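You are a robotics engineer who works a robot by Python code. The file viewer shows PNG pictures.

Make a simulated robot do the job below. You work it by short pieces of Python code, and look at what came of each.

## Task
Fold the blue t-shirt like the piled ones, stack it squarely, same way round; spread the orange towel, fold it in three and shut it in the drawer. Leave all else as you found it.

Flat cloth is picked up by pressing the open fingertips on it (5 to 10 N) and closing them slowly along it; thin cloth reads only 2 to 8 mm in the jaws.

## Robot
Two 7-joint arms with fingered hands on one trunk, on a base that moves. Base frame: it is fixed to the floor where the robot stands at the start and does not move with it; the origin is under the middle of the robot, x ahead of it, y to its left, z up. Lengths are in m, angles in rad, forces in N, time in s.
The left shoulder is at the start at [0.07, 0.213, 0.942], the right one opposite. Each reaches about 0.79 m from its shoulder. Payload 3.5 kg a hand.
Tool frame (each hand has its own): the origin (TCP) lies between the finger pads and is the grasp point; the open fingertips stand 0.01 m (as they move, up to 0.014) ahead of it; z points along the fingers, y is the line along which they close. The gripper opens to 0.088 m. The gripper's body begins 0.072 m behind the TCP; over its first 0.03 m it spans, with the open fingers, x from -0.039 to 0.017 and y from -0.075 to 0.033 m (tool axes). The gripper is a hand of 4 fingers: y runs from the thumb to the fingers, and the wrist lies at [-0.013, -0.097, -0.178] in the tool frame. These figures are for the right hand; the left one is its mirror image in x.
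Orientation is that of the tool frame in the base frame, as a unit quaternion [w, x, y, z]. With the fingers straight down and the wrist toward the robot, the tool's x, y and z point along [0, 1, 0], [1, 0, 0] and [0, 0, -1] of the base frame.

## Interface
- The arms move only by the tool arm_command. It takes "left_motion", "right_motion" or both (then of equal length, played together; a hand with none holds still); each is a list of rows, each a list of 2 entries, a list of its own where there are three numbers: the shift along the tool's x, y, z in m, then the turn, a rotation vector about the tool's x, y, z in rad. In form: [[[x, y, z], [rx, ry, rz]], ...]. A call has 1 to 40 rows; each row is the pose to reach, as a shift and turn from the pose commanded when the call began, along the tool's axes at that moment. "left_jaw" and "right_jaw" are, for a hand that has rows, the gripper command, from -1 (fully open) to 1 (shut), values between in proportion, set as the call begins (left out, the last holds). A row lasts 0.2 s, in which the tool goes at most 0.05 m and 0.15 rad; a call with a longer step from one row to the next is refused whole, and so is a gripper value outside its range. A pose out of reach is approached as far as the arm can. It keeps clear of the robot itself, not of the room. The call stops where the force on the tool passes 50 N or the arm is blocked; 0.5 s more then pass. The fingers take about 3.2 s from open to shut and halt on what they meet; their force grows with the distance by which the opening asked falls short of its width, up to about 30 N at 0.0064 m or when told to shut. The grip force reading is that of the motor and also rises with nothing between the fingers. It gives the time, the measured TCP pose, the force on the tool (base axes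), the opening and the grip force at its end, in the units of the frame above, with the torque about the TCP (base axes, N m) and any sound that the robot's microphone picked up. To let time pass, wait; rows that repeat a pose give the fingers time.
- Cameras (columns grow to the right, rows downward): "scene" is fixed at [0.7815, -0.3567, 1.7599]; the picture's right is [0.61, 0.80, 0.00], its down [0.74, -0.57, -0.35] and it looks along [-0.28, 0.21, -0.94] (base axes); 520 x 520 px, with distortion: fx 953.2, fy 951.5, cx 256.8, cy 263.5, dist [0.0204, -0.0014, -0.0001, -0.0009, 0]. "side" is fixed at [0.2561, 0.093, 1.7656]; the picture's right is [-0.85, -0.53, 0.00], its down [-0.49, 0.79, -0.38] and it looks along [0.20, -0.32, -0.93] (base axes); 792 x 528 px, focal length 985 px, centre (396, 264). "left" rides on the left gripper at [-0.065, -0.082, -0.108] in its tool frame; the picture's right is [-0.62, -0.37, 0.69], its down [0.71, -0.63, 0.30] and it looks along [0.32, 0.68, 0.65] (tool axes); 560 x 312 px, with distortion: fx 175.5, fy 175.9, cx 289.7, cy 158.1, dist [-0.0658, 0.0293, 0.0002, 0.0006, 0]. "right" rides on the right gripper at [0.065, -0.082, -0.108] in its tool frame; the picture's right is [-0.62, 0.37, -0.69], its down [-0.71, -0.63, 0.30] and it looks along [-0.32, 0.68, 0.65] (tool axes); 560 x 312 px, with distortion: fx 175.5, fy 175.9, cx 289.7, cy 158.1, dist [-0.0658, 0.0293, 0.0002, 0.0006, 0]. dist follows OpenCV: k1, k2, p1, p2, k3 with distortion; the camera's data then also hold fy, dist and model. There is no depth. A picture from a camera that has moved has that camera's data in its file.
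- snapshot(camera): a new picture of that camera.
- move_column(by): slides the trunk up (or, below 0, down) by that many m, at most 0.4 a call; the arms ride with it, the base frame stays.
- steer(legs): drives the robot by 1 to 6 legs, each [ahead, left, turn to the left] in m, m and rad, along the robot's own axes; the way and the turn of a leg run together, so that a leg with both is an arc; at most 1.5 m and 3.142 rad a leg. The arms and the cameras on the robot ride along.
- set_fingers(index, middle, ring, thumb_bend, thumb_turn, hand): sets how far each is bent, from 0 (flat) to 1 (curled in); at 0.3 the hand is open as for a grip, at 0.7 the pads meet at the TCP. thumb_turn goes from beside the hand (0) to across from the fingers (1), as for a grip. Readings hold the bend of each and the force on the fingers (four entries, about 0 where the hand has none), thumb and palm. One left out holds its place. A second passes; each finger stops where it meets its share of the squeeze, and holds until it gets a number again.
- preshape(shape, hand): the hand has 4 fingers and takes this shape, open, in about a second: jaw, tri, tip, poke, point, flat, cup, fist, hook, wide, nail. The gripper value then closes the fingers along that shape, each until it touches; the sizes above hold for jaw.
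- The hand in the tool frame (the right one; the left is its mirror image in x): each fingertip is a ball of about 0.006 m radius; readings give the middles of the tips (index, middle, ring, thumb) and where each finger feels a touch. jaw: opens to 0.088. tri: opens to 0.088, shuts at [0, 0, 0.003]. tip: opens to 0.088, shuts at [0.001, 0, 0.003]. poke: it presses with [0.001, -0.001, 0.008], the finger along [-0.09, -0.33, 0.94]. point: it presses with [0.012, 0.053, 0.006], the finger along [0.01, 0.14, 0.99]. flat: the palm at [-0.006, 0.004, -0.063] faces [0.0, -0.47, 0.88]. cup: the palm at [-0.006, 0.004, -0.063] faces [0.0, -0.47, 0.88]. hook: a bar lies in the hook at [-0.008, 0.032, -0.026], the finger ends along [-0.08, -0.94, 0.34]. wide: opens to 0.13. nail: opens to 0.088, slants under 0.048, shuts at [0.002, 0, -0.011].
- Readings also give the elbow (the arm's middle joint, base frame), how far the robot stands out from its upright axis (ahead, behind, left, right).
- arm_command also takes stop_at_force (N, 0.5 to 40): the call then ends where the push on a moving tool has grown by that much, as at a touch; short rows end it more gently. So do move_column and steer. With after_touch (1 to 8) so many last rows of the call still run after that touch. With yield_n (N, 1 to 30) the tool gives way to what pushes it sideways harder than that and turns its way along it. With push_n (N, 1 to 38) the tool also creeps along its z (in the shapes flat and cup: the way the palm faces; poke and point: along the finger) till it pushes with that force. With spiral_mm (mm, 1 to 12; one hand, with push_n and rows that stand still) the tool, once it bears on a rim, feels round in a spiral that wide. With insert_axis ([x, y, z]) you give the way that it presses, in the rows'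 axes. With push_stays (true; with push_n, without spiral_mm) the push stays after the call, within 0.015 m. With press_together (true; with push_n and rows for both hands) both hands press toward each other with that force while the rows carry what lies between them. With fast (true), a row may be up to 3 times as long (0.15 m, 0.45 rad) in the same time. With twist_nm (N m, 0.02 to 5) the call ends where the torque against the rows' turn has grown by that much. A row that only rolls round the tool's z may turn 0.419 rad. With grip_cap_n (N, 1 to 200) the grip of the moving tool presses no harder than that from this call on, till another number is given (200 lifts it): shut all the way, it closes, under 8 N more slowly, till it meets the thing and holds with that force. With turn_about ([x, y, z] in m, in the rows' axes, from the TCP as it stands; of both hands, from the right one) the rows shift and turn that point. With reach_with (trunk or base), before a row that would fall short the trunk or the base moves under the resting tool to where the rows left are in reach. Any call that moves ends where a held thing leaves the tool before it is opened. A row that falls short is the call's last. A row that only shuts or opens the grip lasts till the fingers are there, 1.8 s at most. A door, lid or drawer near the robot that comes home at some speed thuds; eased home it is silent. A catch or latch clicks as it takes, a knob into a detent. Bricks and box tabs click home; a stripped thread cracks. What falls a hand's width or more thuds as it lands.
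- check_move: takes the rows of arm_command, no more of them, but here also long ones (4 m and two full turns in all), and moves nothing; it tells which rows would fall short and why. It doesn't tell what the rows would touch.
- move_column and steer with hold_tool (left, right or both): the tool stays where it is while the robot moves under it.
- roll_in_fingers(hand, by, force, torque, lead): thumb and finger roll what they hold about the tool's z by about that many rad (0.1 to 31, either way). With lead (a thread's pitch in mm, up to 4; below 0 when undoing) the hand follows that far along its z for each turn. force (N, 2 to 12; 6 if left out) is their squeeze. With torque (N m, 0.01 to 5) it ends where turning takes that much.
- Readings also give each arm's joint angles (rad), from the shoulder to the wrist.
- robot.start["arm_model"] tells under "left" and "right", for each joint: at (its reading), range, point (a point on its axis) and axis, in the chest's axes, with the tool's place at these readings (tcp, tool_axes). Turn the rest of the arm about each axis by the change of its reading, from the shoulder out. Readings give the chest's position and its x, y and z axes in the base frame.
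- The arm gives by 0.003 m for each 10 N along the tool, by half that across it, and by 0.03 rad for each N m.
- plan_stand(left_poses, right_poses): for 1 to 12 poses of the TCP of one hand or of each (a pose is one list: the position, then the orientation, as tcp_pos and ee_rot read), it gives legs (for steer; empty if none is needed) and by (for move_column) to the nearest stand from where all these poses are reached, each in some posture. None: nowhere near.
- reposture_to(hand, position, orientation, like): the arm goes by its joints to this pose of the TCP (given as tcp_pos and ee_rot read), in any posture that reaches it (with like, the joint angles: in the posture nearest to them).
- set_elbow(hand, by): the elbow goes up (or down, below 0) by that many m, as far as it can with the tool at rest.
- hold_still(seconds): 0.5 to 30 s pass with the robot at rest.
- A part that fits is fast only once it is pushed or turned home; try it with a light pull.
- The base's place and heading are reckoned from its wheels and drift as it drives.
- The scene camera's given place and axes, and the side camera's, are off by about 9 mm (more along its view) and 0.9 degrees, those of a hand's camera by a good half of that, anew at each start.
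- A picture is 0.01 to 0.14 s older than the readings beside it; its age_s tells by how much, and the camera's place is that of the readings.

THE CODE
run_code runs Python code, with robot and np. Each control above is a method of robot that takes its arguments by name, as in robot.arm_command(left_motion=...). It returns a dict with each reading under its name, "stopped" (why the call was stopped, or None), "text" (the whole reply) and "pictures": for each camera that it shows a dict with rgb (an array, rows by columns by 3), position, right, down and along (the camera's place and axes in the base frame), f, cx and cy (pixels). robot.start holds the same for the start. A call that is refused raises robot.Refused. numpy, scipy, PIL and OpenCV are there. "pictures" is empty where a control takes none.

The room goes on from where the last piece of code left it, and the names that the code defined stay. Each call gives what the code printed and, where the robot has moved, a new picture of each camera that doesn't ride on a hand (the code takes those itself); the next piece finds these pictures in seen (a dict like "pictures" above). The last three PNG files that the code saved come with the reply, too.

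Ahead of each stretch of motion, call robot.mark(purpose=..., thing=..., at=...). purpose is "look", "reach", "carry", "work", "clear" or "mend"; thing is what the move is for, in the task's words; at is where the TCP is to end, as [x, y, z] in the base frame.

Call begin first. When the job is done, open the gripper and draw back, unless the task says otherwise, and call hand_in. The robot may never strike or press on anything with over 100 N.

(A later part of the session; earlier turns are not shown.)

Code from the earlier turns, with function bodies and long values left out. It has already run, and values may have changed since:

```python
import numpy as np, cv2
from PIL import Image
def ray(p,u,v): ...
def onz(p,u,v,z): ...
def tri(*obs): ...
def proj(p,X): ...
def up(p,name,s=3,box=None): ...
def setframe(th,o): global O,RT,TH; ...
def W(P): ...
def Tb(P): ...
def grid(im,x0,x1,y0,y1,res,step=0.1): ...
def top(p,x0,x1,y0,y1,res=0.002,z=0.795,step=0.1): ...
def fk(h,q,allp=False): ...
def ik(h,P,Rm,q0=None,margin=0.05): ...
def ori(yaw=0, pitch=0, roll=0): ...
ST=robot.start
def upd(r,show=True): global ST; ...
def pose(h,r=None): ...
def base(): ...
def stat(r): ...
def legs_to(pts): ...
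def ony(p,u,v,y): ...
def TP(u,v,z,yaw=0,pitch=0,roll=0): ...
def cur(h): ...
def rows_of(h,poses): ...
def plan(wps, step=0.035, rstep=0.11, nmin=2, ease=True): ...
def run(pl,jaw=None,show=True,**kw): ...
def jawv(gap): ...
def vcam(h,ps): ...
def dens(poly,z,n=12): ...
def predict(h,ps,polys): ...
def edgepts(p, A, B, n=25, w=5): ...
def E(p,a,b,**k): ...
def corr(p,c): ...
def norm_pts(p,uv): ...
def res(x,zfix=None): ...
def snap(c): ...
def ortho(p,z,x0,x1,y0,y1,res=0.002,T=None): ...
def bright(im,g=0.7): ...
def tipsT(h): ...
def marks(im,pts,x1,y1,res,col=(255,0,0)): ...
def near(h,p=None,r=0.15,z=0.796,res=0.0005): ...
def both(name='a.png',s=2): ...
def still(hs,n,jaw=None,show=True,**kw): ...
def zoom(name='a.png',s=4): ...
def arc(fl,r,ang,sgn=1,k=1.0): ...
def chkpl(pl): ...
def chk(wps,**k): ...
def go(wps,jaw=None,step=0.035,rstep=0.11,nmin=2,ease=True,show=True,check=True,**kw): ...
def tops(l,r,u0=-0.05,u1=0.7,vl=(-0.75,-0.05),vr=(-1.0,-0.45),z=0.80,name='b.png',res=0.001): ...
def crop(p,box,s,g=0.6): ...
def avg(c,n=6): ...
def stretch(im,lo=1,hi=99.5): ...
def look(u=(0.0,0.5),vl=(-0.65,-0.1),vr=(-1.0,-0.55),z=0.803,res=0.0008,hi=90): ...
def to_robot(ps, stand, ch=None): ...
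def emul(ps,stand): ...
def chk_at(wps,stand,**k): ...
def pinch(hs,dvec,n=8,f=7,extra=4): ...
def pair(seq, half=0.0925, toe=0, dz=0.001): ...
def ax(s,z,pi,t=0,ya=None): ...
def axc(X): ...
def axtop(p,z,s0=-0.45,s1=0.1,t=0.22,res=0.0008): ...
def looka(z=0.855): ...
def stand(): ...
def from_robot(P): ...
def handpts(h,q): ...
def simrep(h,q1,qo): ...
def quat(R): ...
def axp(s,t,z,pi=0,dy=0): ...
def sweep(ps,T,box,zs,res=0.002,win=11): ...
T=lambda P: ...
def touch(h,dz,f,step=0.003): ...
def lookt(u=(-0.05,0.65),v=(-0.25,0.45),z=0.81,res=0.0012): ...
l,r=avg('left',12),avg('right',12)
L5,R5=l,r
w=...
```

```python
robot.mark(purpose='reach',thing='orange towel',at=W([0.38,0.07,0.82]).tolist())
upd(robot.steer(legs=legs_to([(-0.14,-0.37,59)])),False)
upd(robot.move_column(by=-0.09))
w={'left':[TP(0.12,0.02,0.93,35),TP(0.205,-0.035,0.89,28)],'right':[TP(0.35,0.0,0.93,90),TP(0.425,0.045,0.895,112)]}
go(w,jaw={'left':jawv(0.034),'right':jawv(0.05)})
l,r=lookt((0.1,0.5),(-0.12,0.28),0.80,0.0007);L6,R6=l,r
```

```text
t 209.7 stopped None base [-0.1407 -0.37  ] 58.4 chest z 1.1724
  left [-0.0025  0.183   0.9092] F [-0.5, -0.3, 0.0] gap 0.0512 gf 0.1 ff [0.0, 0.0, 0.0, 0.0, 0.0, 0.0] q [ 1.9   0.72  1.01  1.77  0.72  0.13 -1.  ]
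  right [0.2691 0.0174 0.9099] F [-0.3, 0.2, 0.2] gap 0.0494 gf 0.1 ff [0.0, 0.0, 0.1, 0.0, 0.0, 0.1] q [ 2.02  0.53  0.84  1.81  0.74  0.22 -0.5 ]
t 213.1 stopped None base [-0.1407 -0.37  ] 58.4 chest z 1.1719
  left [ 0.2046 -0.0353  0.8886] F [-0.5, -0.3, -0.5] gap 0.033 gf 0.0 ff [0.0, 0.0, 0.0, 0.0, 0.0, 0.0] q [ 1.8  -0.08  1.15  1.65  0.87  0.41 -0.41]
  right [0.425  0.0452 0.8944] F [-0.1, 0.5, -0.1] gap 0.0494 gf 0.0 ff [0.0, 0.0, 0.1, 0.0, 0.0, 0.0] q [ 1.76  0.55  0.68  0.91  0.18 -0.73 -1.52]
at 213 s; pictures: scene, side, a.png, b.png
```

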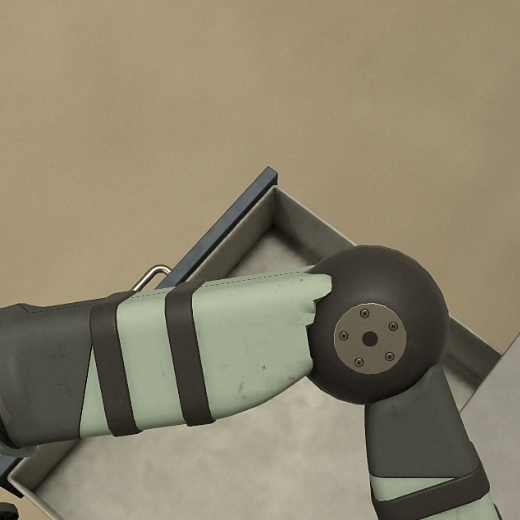

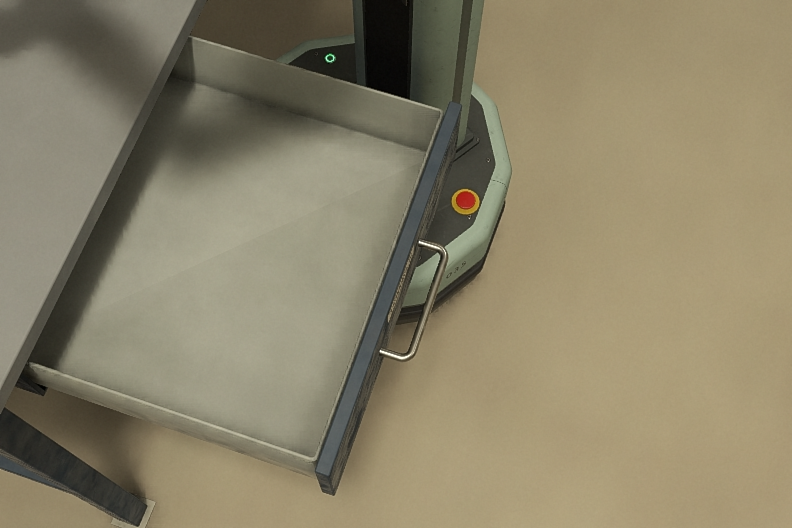

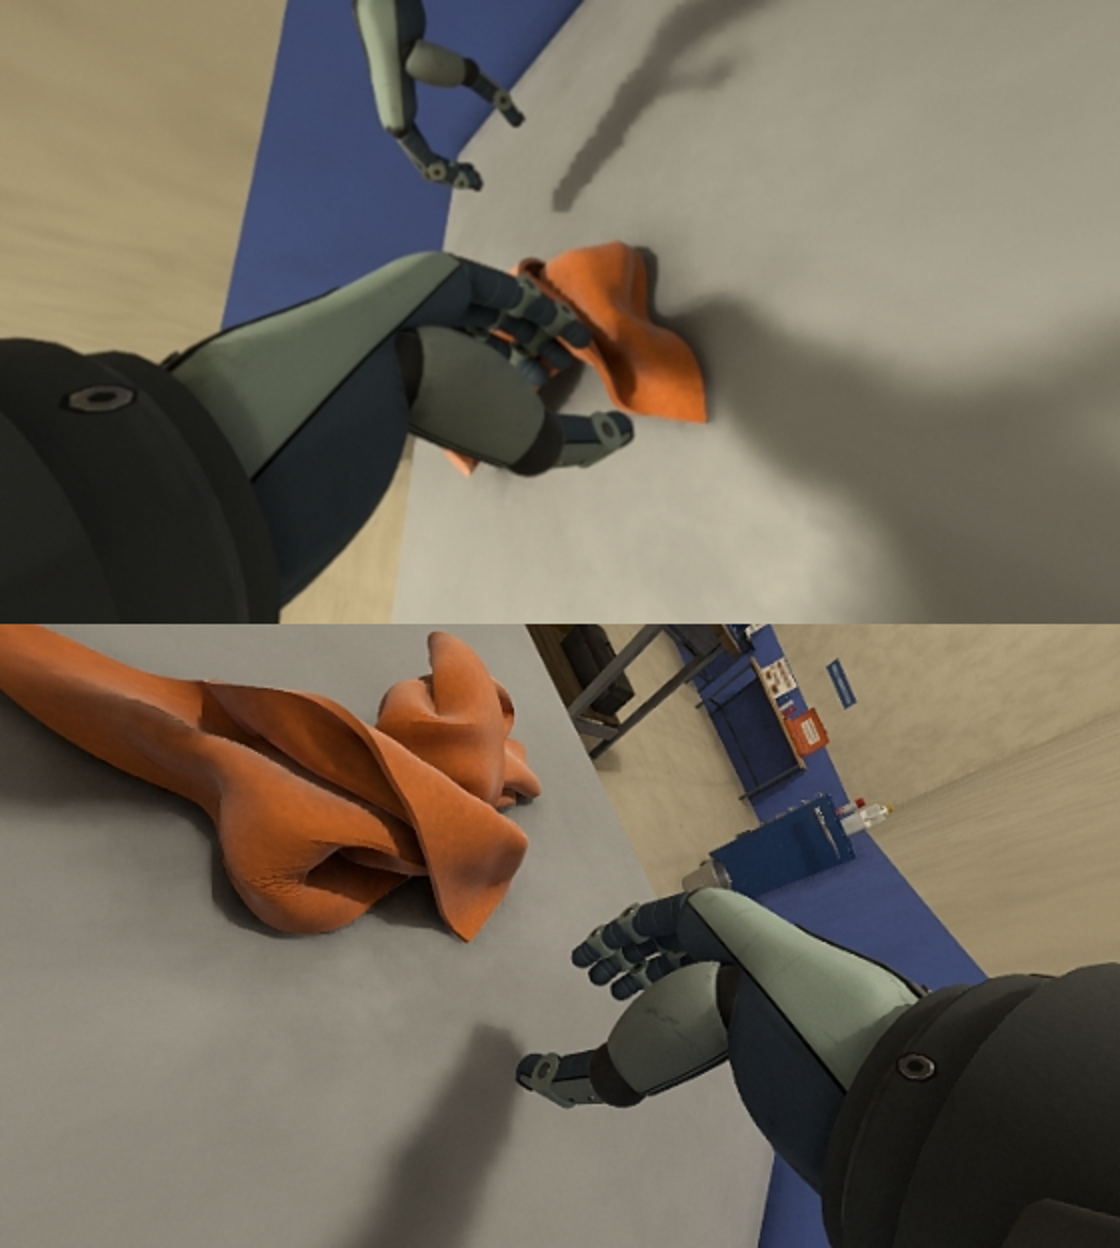

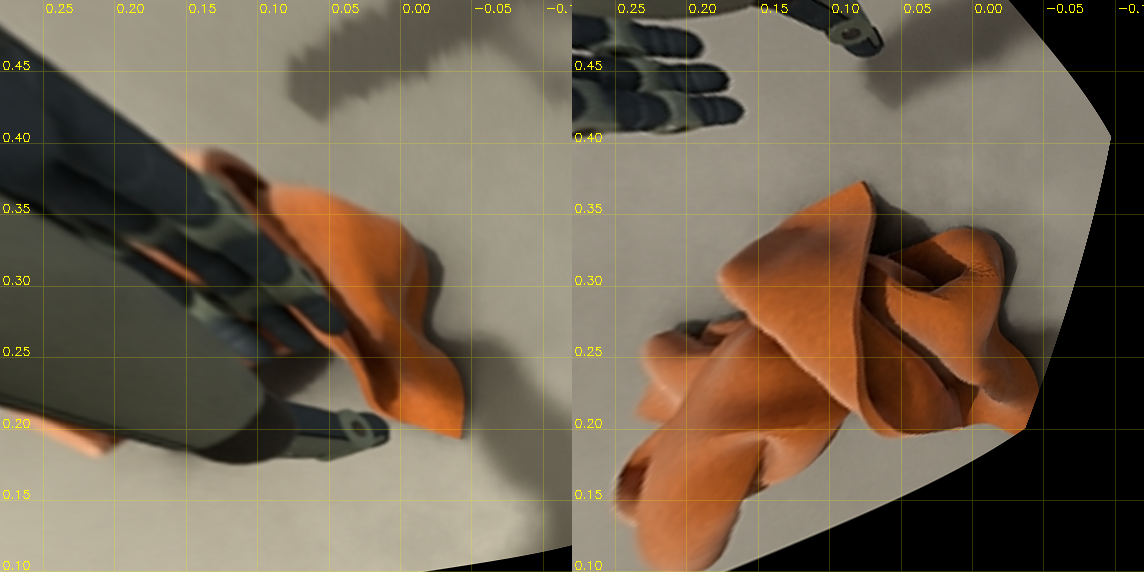

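```python
w={'left':[TP(0.2235,-0.0275,0.86,25),TP(0.2235,-0.0275,0.826,25)],'right':[TP(0.36,0.078,0.885,94),TP(0.354,0.081,0.845,90)]}
go(w,jaw={'right':jawv(0.066)},step=0.018)
l,r=lookt((0.1,0.5),(-0.12,0.28),0.80,0.0007);zoom('c.png');print(tipsT('left'),tipsT('right'))
```

```text
t 215.2 stopped None base [-0.1407 -0.37  ] 58.4 chest z 1.1724
  left [ 0.2239 -0.0271  0.8261] F [-0.2, -0.3, 0.0] gap 0.033 gf 0.1 ff [0.0, 0.0, 0.0, 0.0, 0.0, 0.0] q [ 1.65 -0.13  1.04  1.46  0.69  0.41 -0.6 ]
  right [0.3545 0.0806 0.8451] F [-0.4, 0.5, 0.2] gap 0.0662 gf 0.1 ff [0.1, 0.0, 0.1, 0.1, 0.1, 0.0] q [ 1.71  0.51  0.81  1.21  0.31 -0.16 -1.19]
[[ 0.2477 -0.0221  0.8223]
 [ 0.241  -0.0091  0.8226]
 [ 0.2348  0.0032  0.8259]
 [ 0.2026 -0.0369  0.823 ]] [[0.349  0.1188 0.8416]
 [0.3636 0.1197 0.8414]
 [0.3777 0.1207 0.8458]
 [0.3554 0.0402 0.8419]]
at 215 s; pictures: scene, side, a.png, b.png, c.png
```

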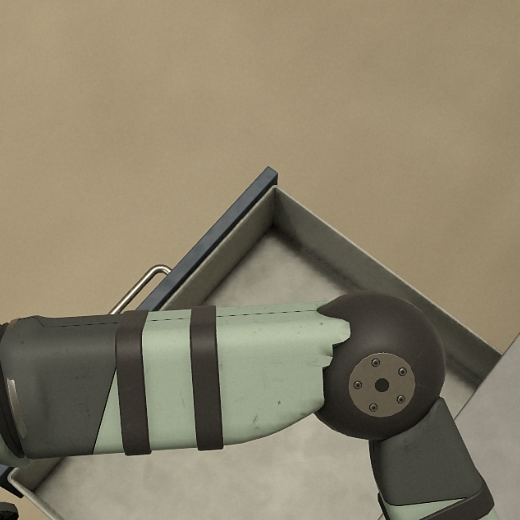

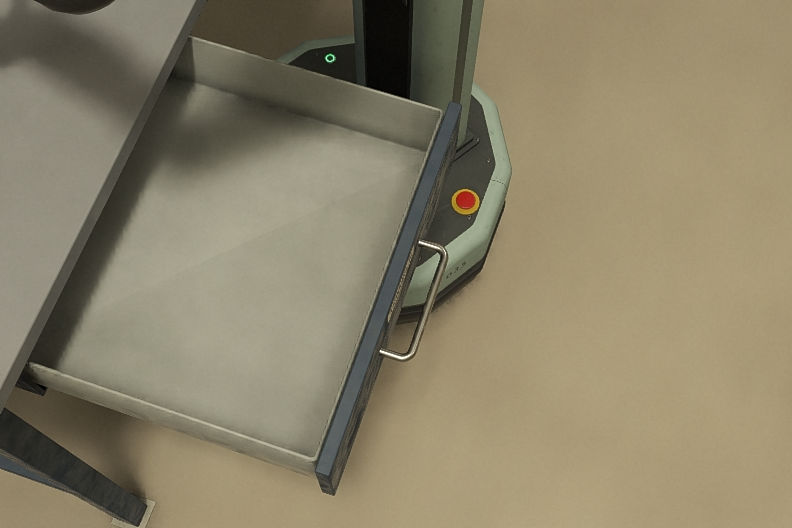

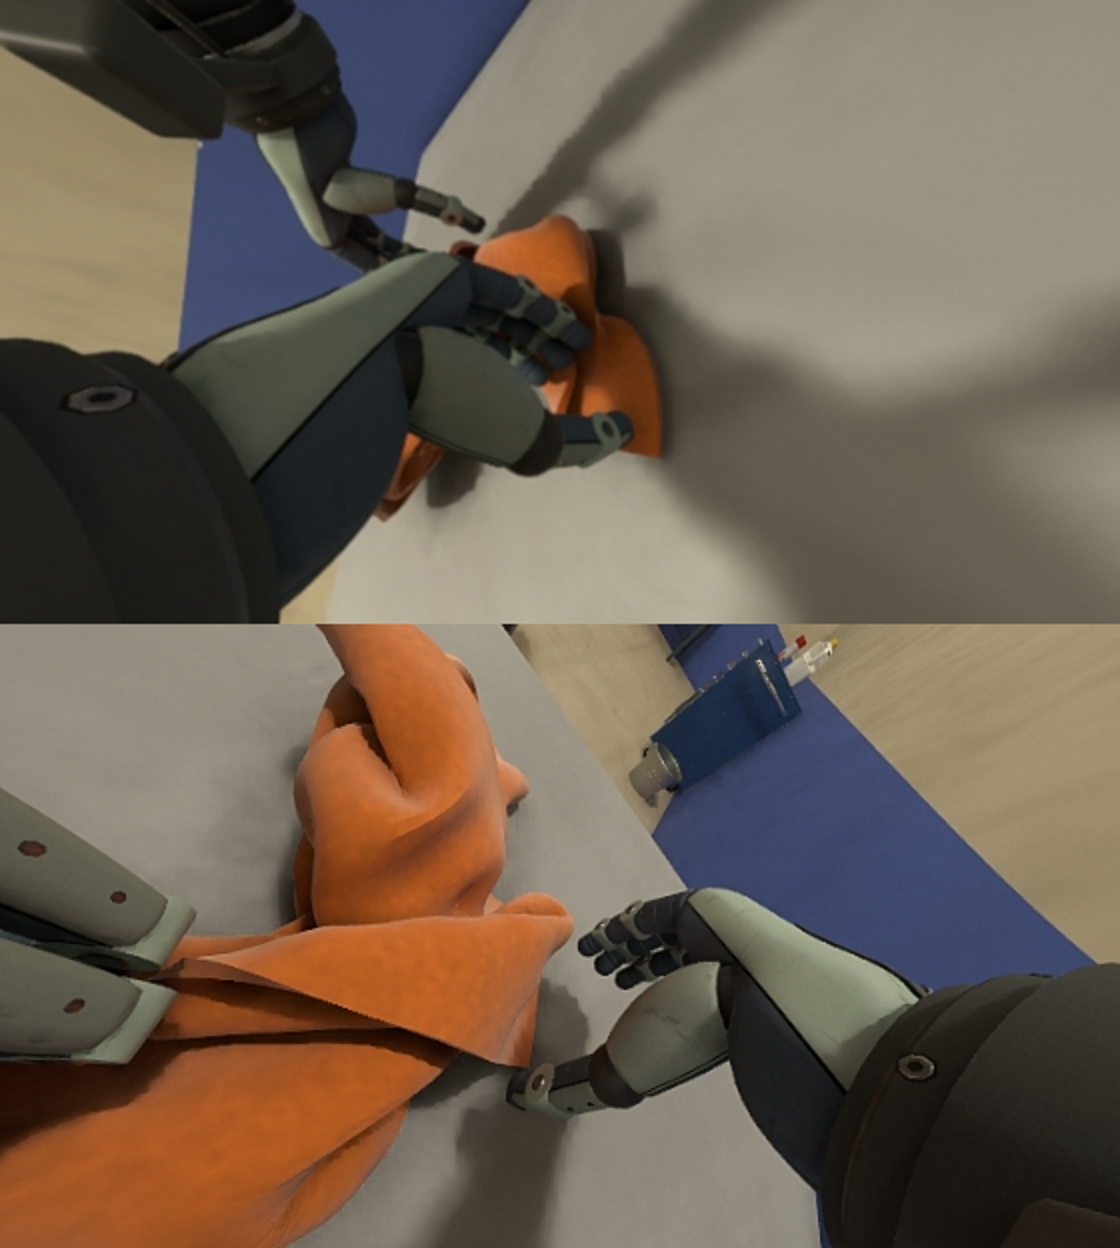

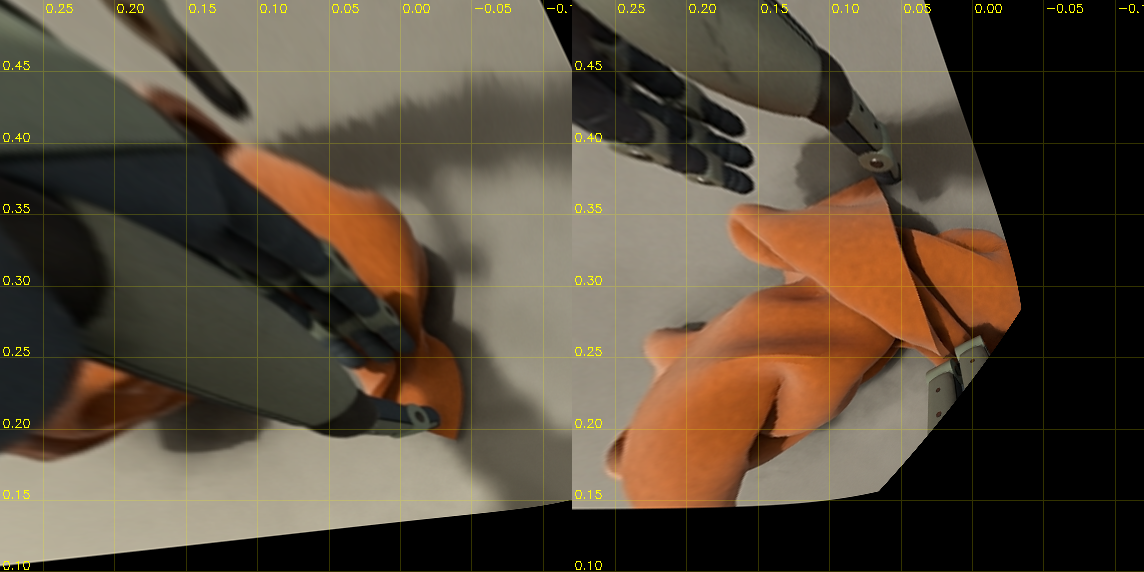

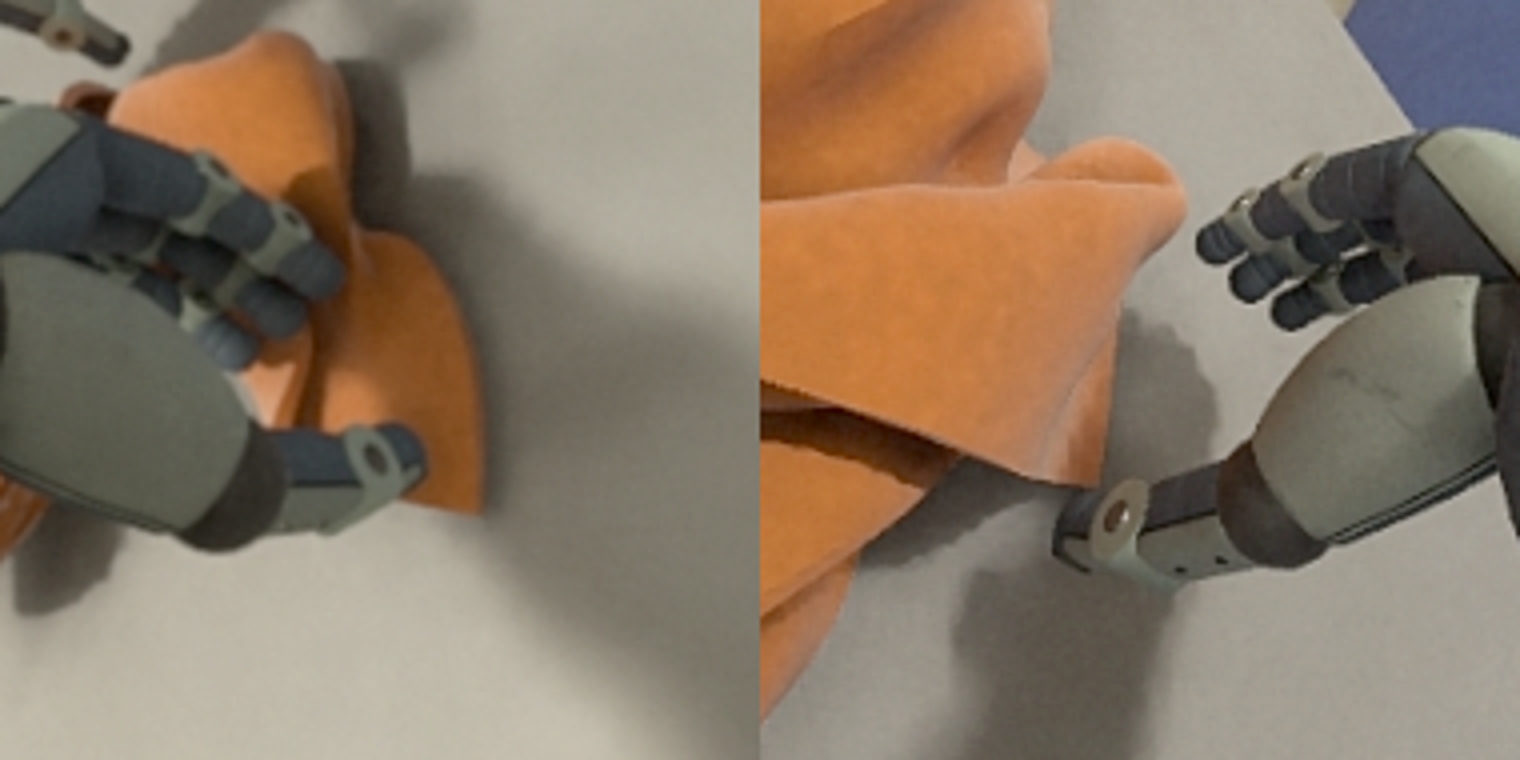

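```python
go({'left':[TP(0.2235,-0.0275,0.812,25)],'right':[TP(0.353,0.080,0.809,100)]},step=0.012)
pinch(['left','right'],{'left':(0,0),'right':(0,0)},n=10,f=6,extra=6)
zoom('c.png');print(ST['left_fingertips'],ST['right_fingertips']);l,r=both('a.png')
```

```text
t 216.5 stopped None base [-0.1407 -0.37  ] 58.4 chest z 1.1725
  left [ 0.2237 -0.0277  0.8143] F [-0.3, -0.2, 4.1] gap 0.0331 gf 0.1 ff [0.0, 0.0, 0.0, 0.0, 0.0, 0.0] q [ 1.62 -0.14  1.02  1.44  0.66  0.43 -0.61]
  right [0.3526 0.0801 0.81  ] F [-0.3, -0.1, 2.8] gap 0.0662 gf 0.2 ff [0.0, 0.1, 0.1, 0.1, 0.1, 0.1] q [ 1.61  0.46  0.77  1.06  0.18 -0.29 -1.33]
t 218.0 stopped None base [-0.1407 -0.37  ] 58.4 chest z 1.1724
  left [ 0.2238 -0.0277  0.8139] F [-0.7, -0.9, 5.4] gap 0.0334 gf 0.0 ff [0.1, 0.0, 0.0, 0.0, 0.1, 0.0] q [ 1.62 -0.14  1.02  1.43  0.65  0.43 -0.61]
  right [0.3532 0.0806 0.8083] F [0.2, 0.1, 3.9] gap 0.0642 gf 0.1 ff [0.0, 0.1, 0.0, 0.1, 0.0, 0.0] q [ 1.61  0.46  0.77  1.06  0.17 -0.29 -1.33]
t 226.1 stopped None base [-0.1407 -0.37  ] 58.4 chest z 1.1724
  left [ 0.2237 -0.0274  0.8128] F [0.2, 0.2, 5.8] gap 0.0 gf 30.1 ff [0.1, 0.0, 0.1, 0.0, 0.1, 0.1] q [ 1.62 -0.14  1.01  1.43  0.65  0.42 -0.61]
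  right [0.3524 0.0808 0.8104] F [-0.8, 0.8, 6.1] gap 0.0 gf 30.0 ff [0.0, 1.0, 0.0, 0.0, 0.1, 0.0] q [ 1.61  0.46  0.76  1.06  0.18 -0.29 -1.33]
[[-0.005, -0.0009, 0.0028], [0.0093, 0.0022, 0.0024], [0.0227, -0.0014, -0.0001], [0.0012, 0.003, 0.0009]] [[0.0047, 0.0075, 0.0038], [-0.0103, 0.0033, 0.0052], [-0.0222, -0.0011, 0.0004], [0.0001, -0.0077, 0.0026]]
at 226 s; pictures: scene, side, c.png, a.png
```

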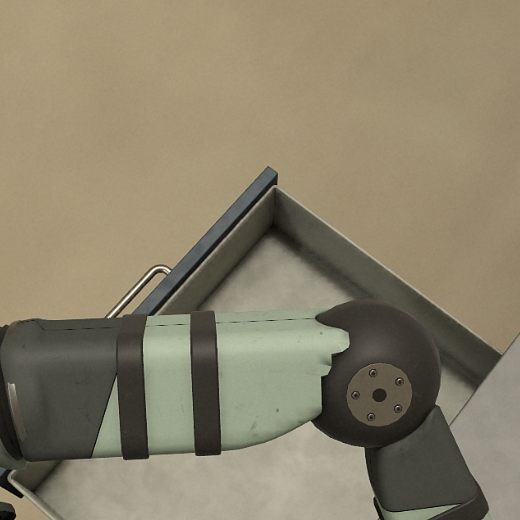

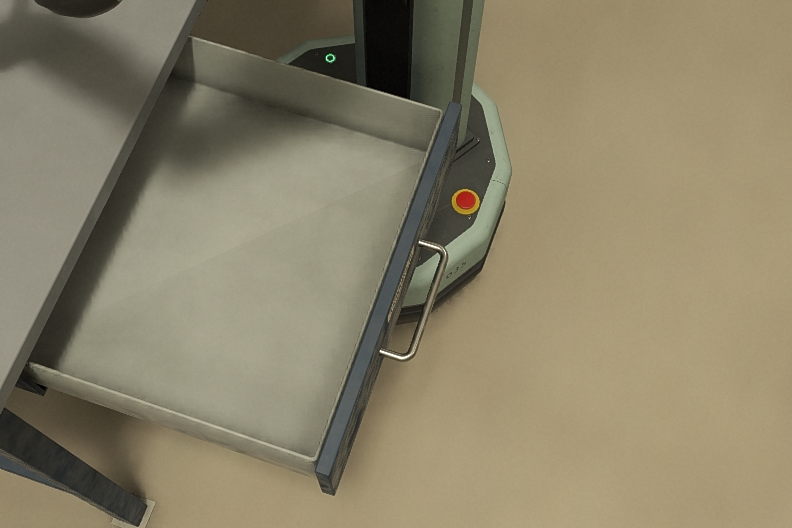

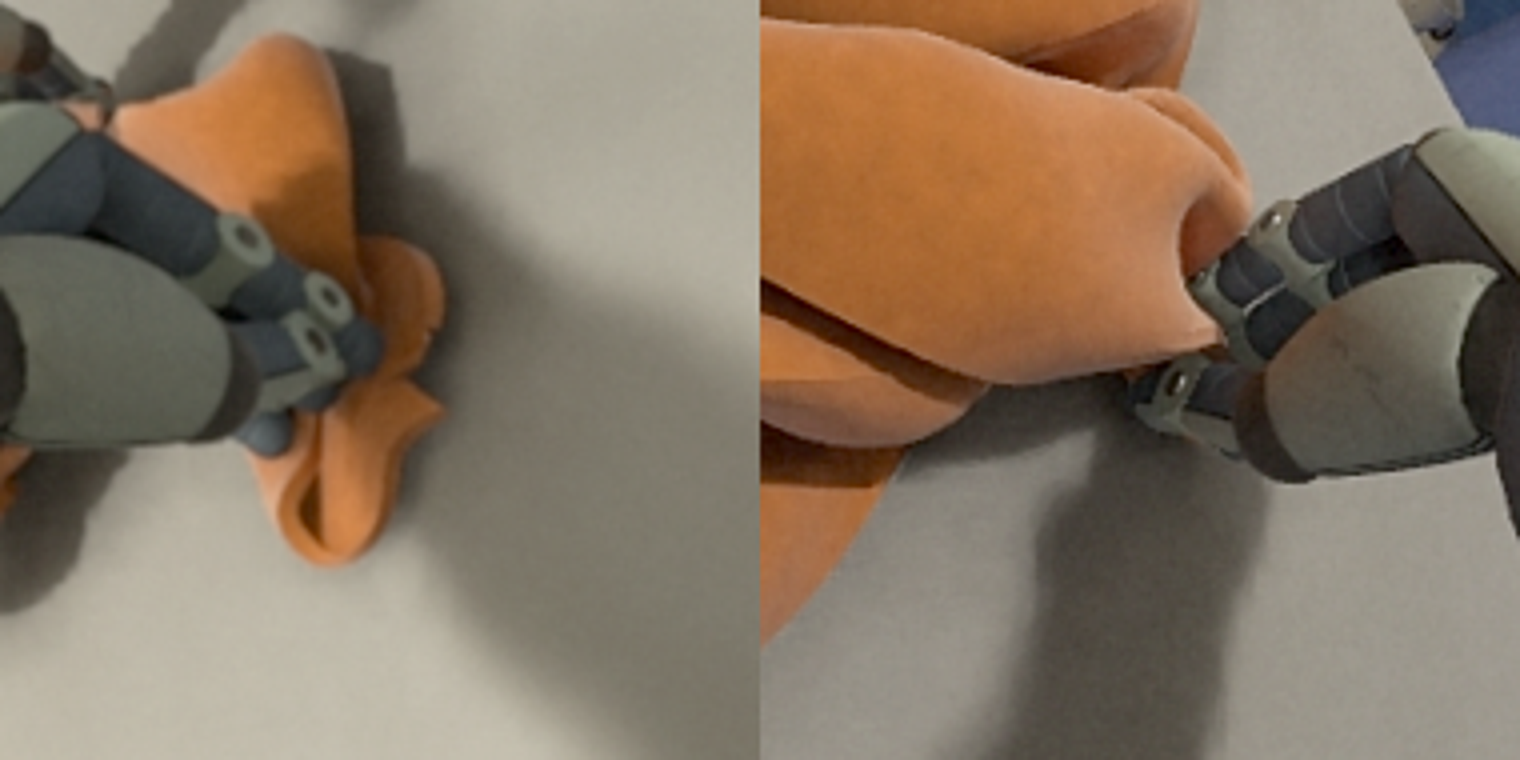

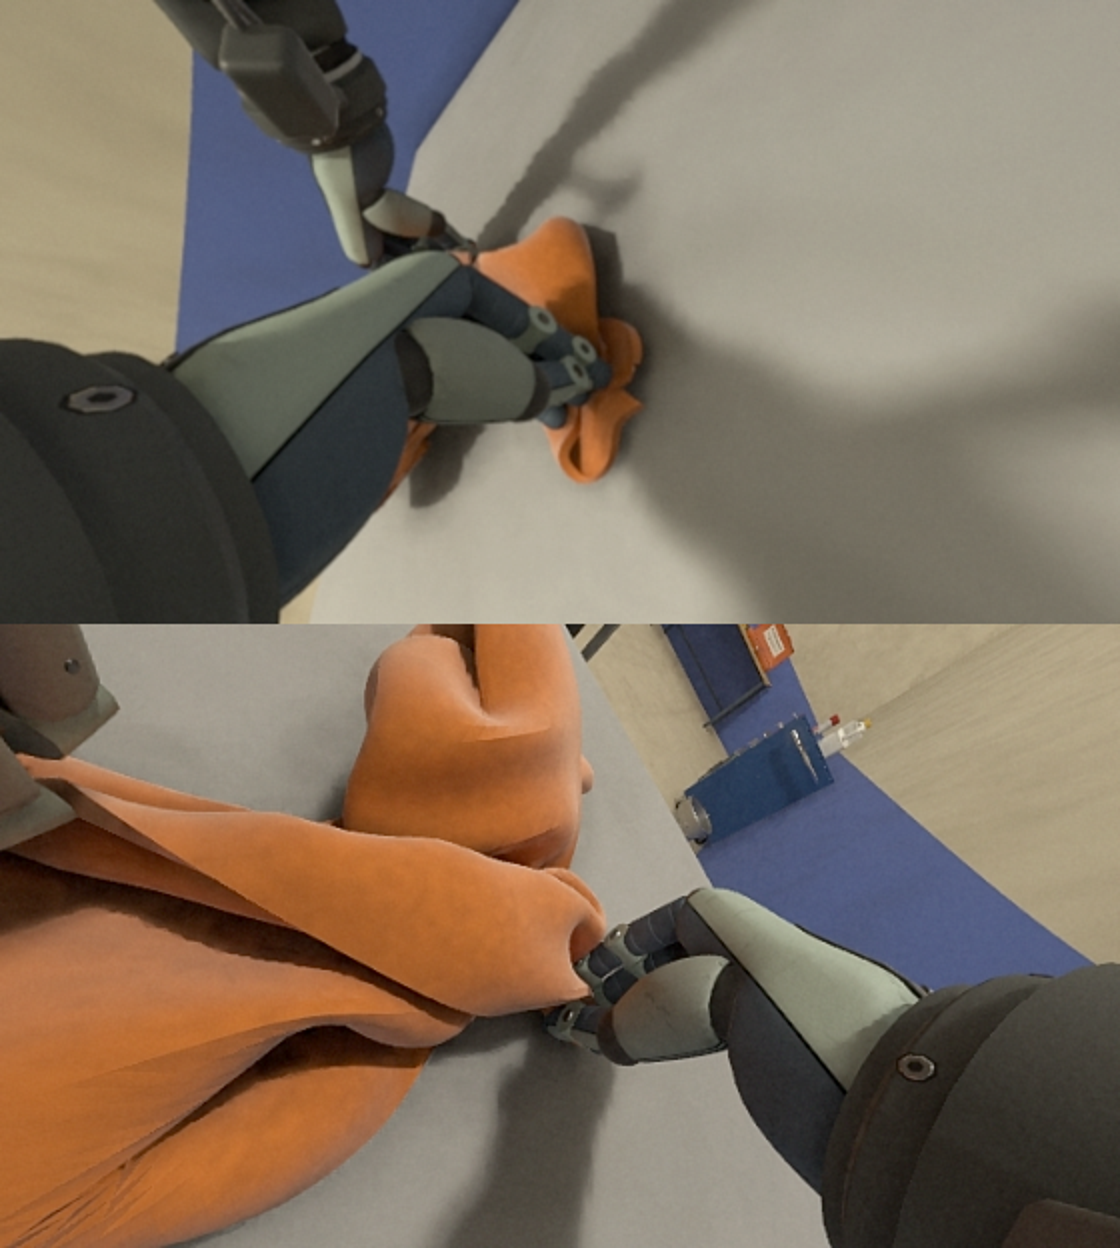

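```python
robot.mark(purpose='work',thing='orange towel',at=W([0.36,0.08,0.85]).tolist())
go({'left':[TP(0.218,-0.031,0.855,25)],'right':[TP(0.358,0.080,0.85,100)]},step=0.012)
zoom('c.png');print(ST['left_fingertips'],ST['right_fingertips']);l,r=both('a.png')
```

```text
t 227.6 stopped None base [-0.1407 -0.37  ] 58.4 chest z 1.1726
  left [ 0.2176 -0.0318  0.8521] F [-0.3, -0.2, 0.0] gap 0.0 gf 15.8 ff [0.1, 0.0, 0.0, 0.0, 0.1, 0.0] q [ 1.72 -0.12  1.07  1.54  0.74  0.41 -0.54]
  right [0.3588 0.0799 0.8466] F [-0.4, 0.4, 0.0] gap 0.0 gf 29.7 ff [0.1, 0.0, 0.0, 0.0, 0.0, 0.0] q [ 1.71  0.49  0.74  1.12  0.22 -0.33 -1.31]
[[-0.0062, -0.0001, 0.0029], [0.0088, 0.0012, 0.0032], [0.0235, 0.0001, -0.0004], [0.0012, 0.003, 0.0009]] [[0.0052, 0.0074, 0.0032], [-0.0103, 0.0033, 0.0052], [-0.0222, -0.0011, 0.0004], [0.0001, -0.0077, 0.0026]]
at 228 s; pictures: scene, side, c.png, a.png
```

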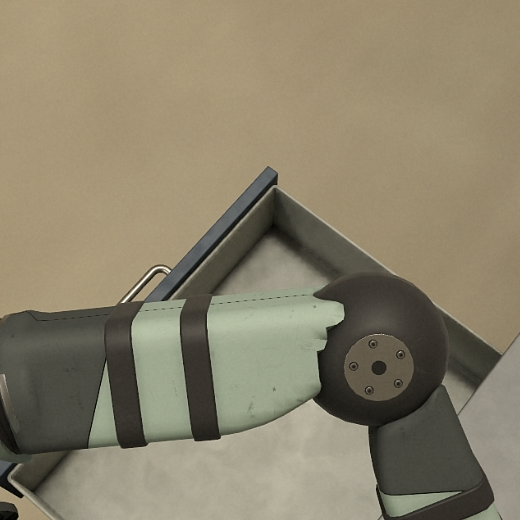

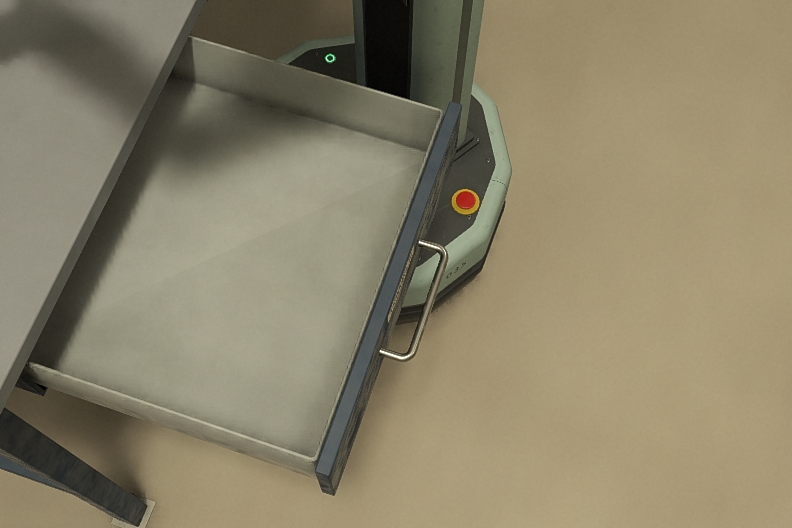

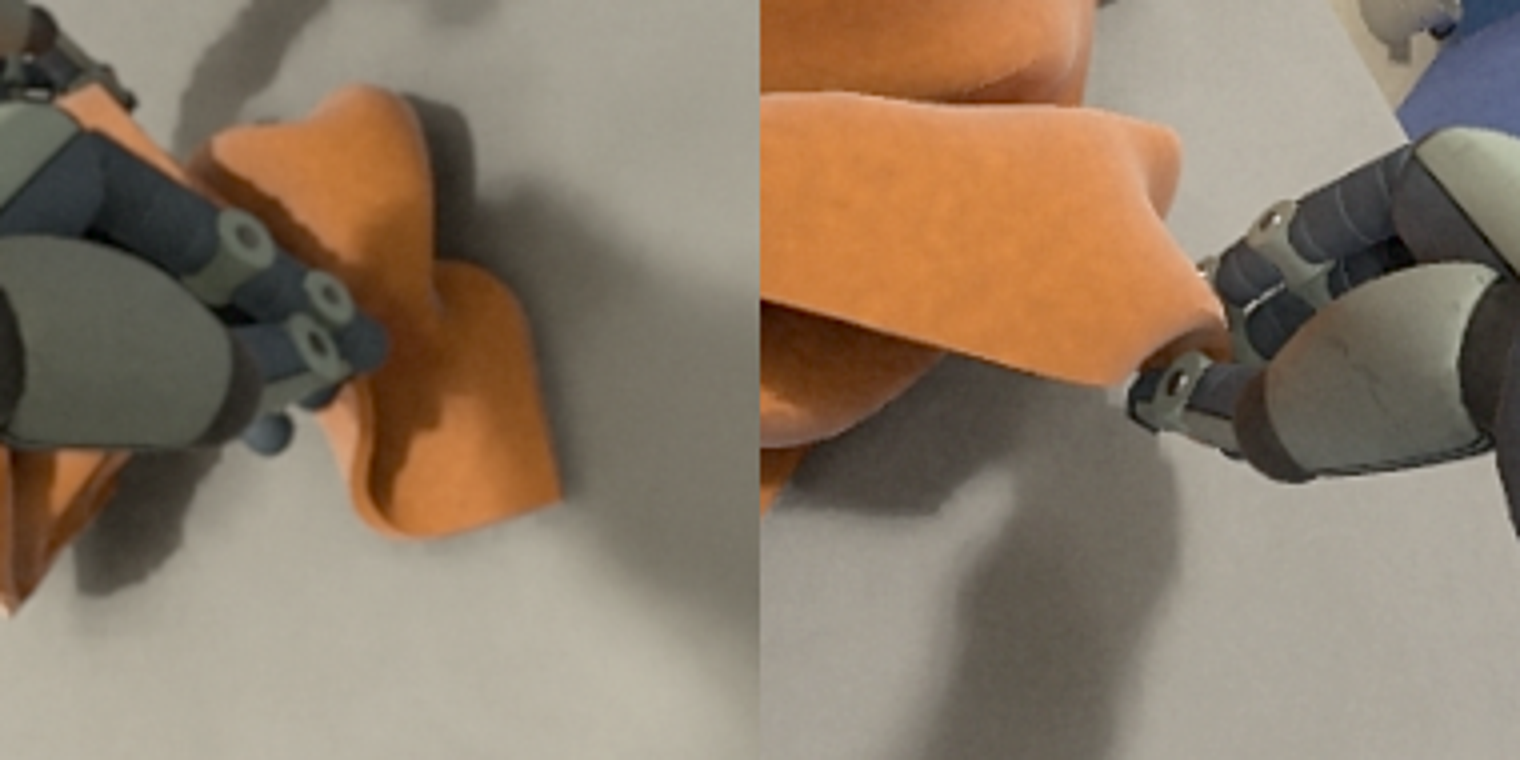

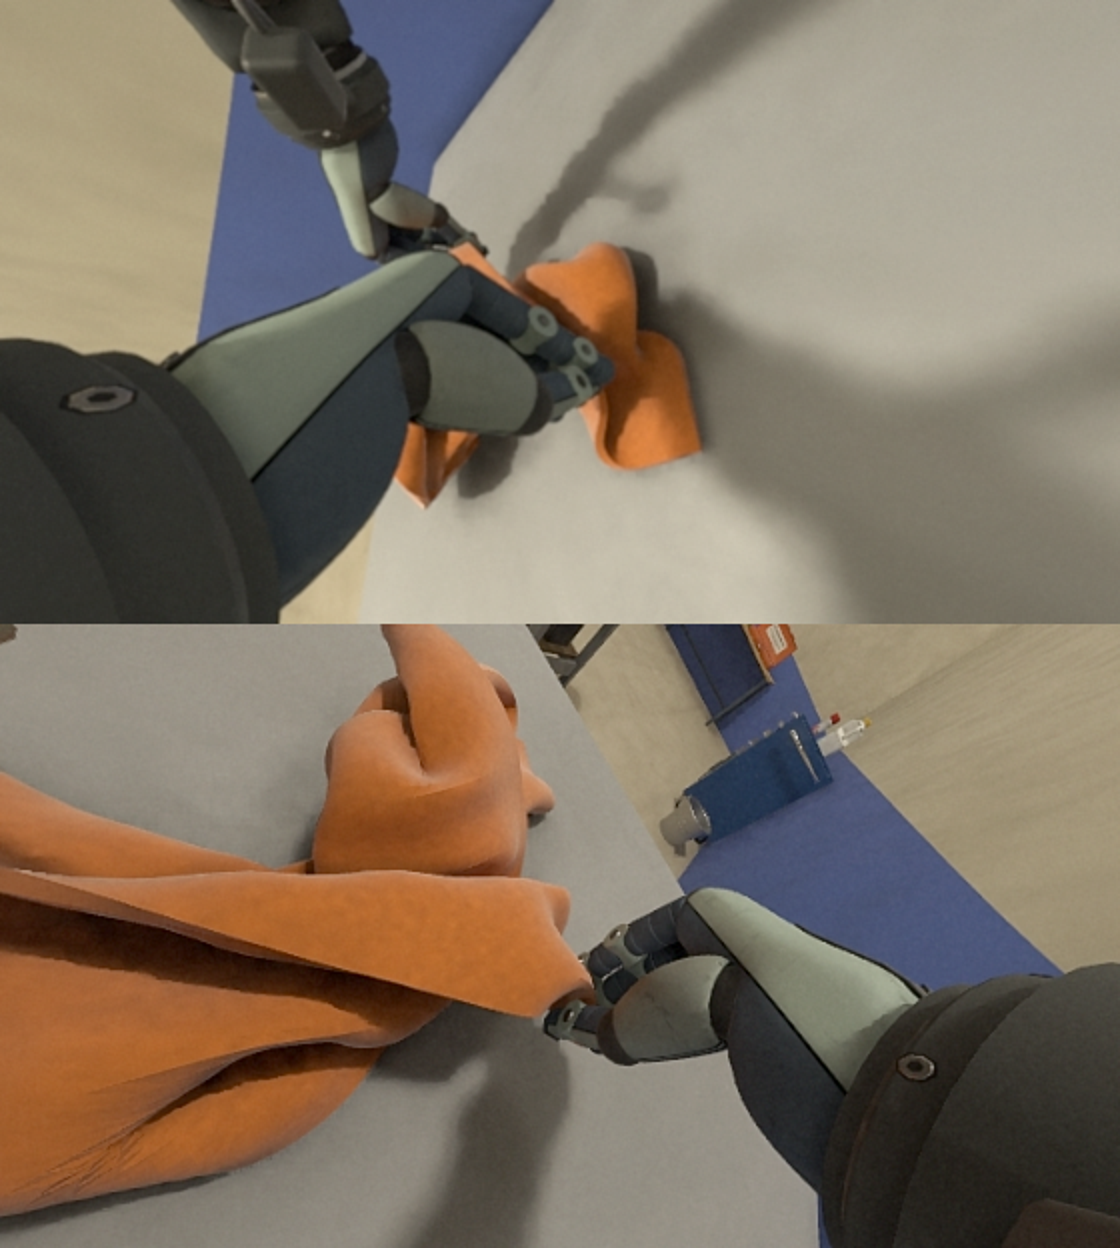

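```python
l=avg('left',6)
Image.fromarray(top(l,0.14,0.32,-0.10,0.08,0.00025,0.80,0.02)).save('b.png')
for yl in(-10,-30,-45,80):
    print(yl,end=' ');chk({'left':[TP(0.205,-0.03,0.85,yl),TP(0.205,-0.03,0.81,yl)]})
```

```text
-10 8 rows: every row is in reach
-30 12 rows: every row is in reach
-45 15 rows: every row is in reach
80 12 rows: every row is in reach
at 228 s; pictures: scene, side, b.png
```

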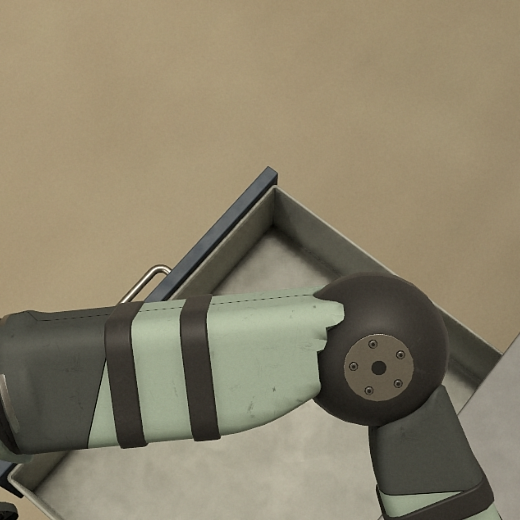

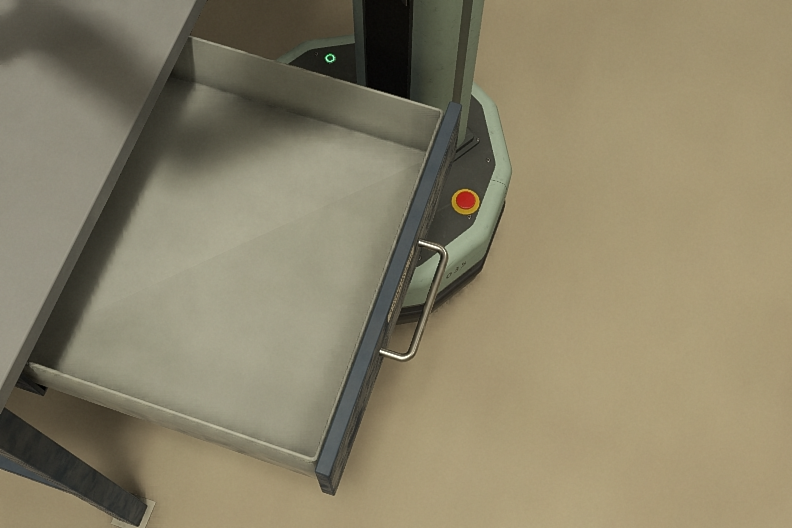

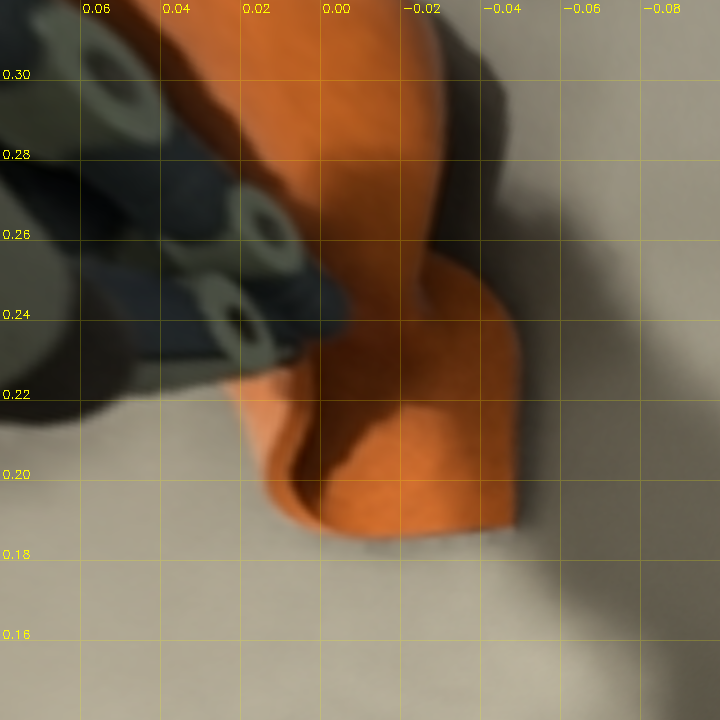

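```python
robot.mark(purpose='mend',thing='orange towel',at=W([0.207,-0.022,0.81]).tolist())
go({'left':[TP(0.203,-0.034,0.855,60),TP(0.206,-0.026,0.84,85),TP(0.206,-0.023,0.815,85)]},jaw={'left':jawv(0.038)},step=0.015)
still(['left'],6,push_n=8)
l,r=both('a.png');print(tipsT('left'))
```

```text
t 233.3 stopped None base [-0.1407 -0.37  ] 58.4 chest z 1.1724
  left [ 0.206  -0.0227  0.8152] F [-0.2, -0.2, 0.6] gap 0.0386 gf 0.1 ff [0.0, 0.1, 0.0, 0.0, 0.0, 0.1] q [ 0.76 -0.2   1.93  1.28  0.06  1.78 -1.49]
  right [0.3583 0.0798 0.8463] F [-0.2, -0.2, -0.2] gap 0.0 gf 29.8 ff [0.0, 0.0, 0.0, 0.0, 0.0, 0.1] q [ 1.71  0.48  0.75  1.12  0.22 -0.33 -1.31]
t 234.9 stopped None base [-0.1407 -0.37  ] 58.4 chest z 1.1723
  left [ 0.2065 -0.0222  0.811 ] F [-0.3, -0.1, 8.0] gap 0.0382 gf 0.1 ff [0.0, 0.0, 0.0, 0.1, 0.0, 0.0] q [ 0.76 -0.2   1.92  1.26  0.06  1.76 -1.48]
  right [0.358  0.0795 0.8462] F [-0.2, 0.2, -0.2] gap 0.0 gf 29.8 ff [0.0, 0.0, 0.1, 0.0, 0.1, 0.0] q [ 1.71  0.48  0.75  1.12  0.22 -0.33 -1.31]
[[ 0.213   0.0032  0.8081]
 [ 0.1998  0.0024  0.8085]
 [ 0.1863  0.0044  0.8111]
 [ 0.2043 -0.0477  0.8088]]
at 235 s; pictures: scene, side, a.png
```

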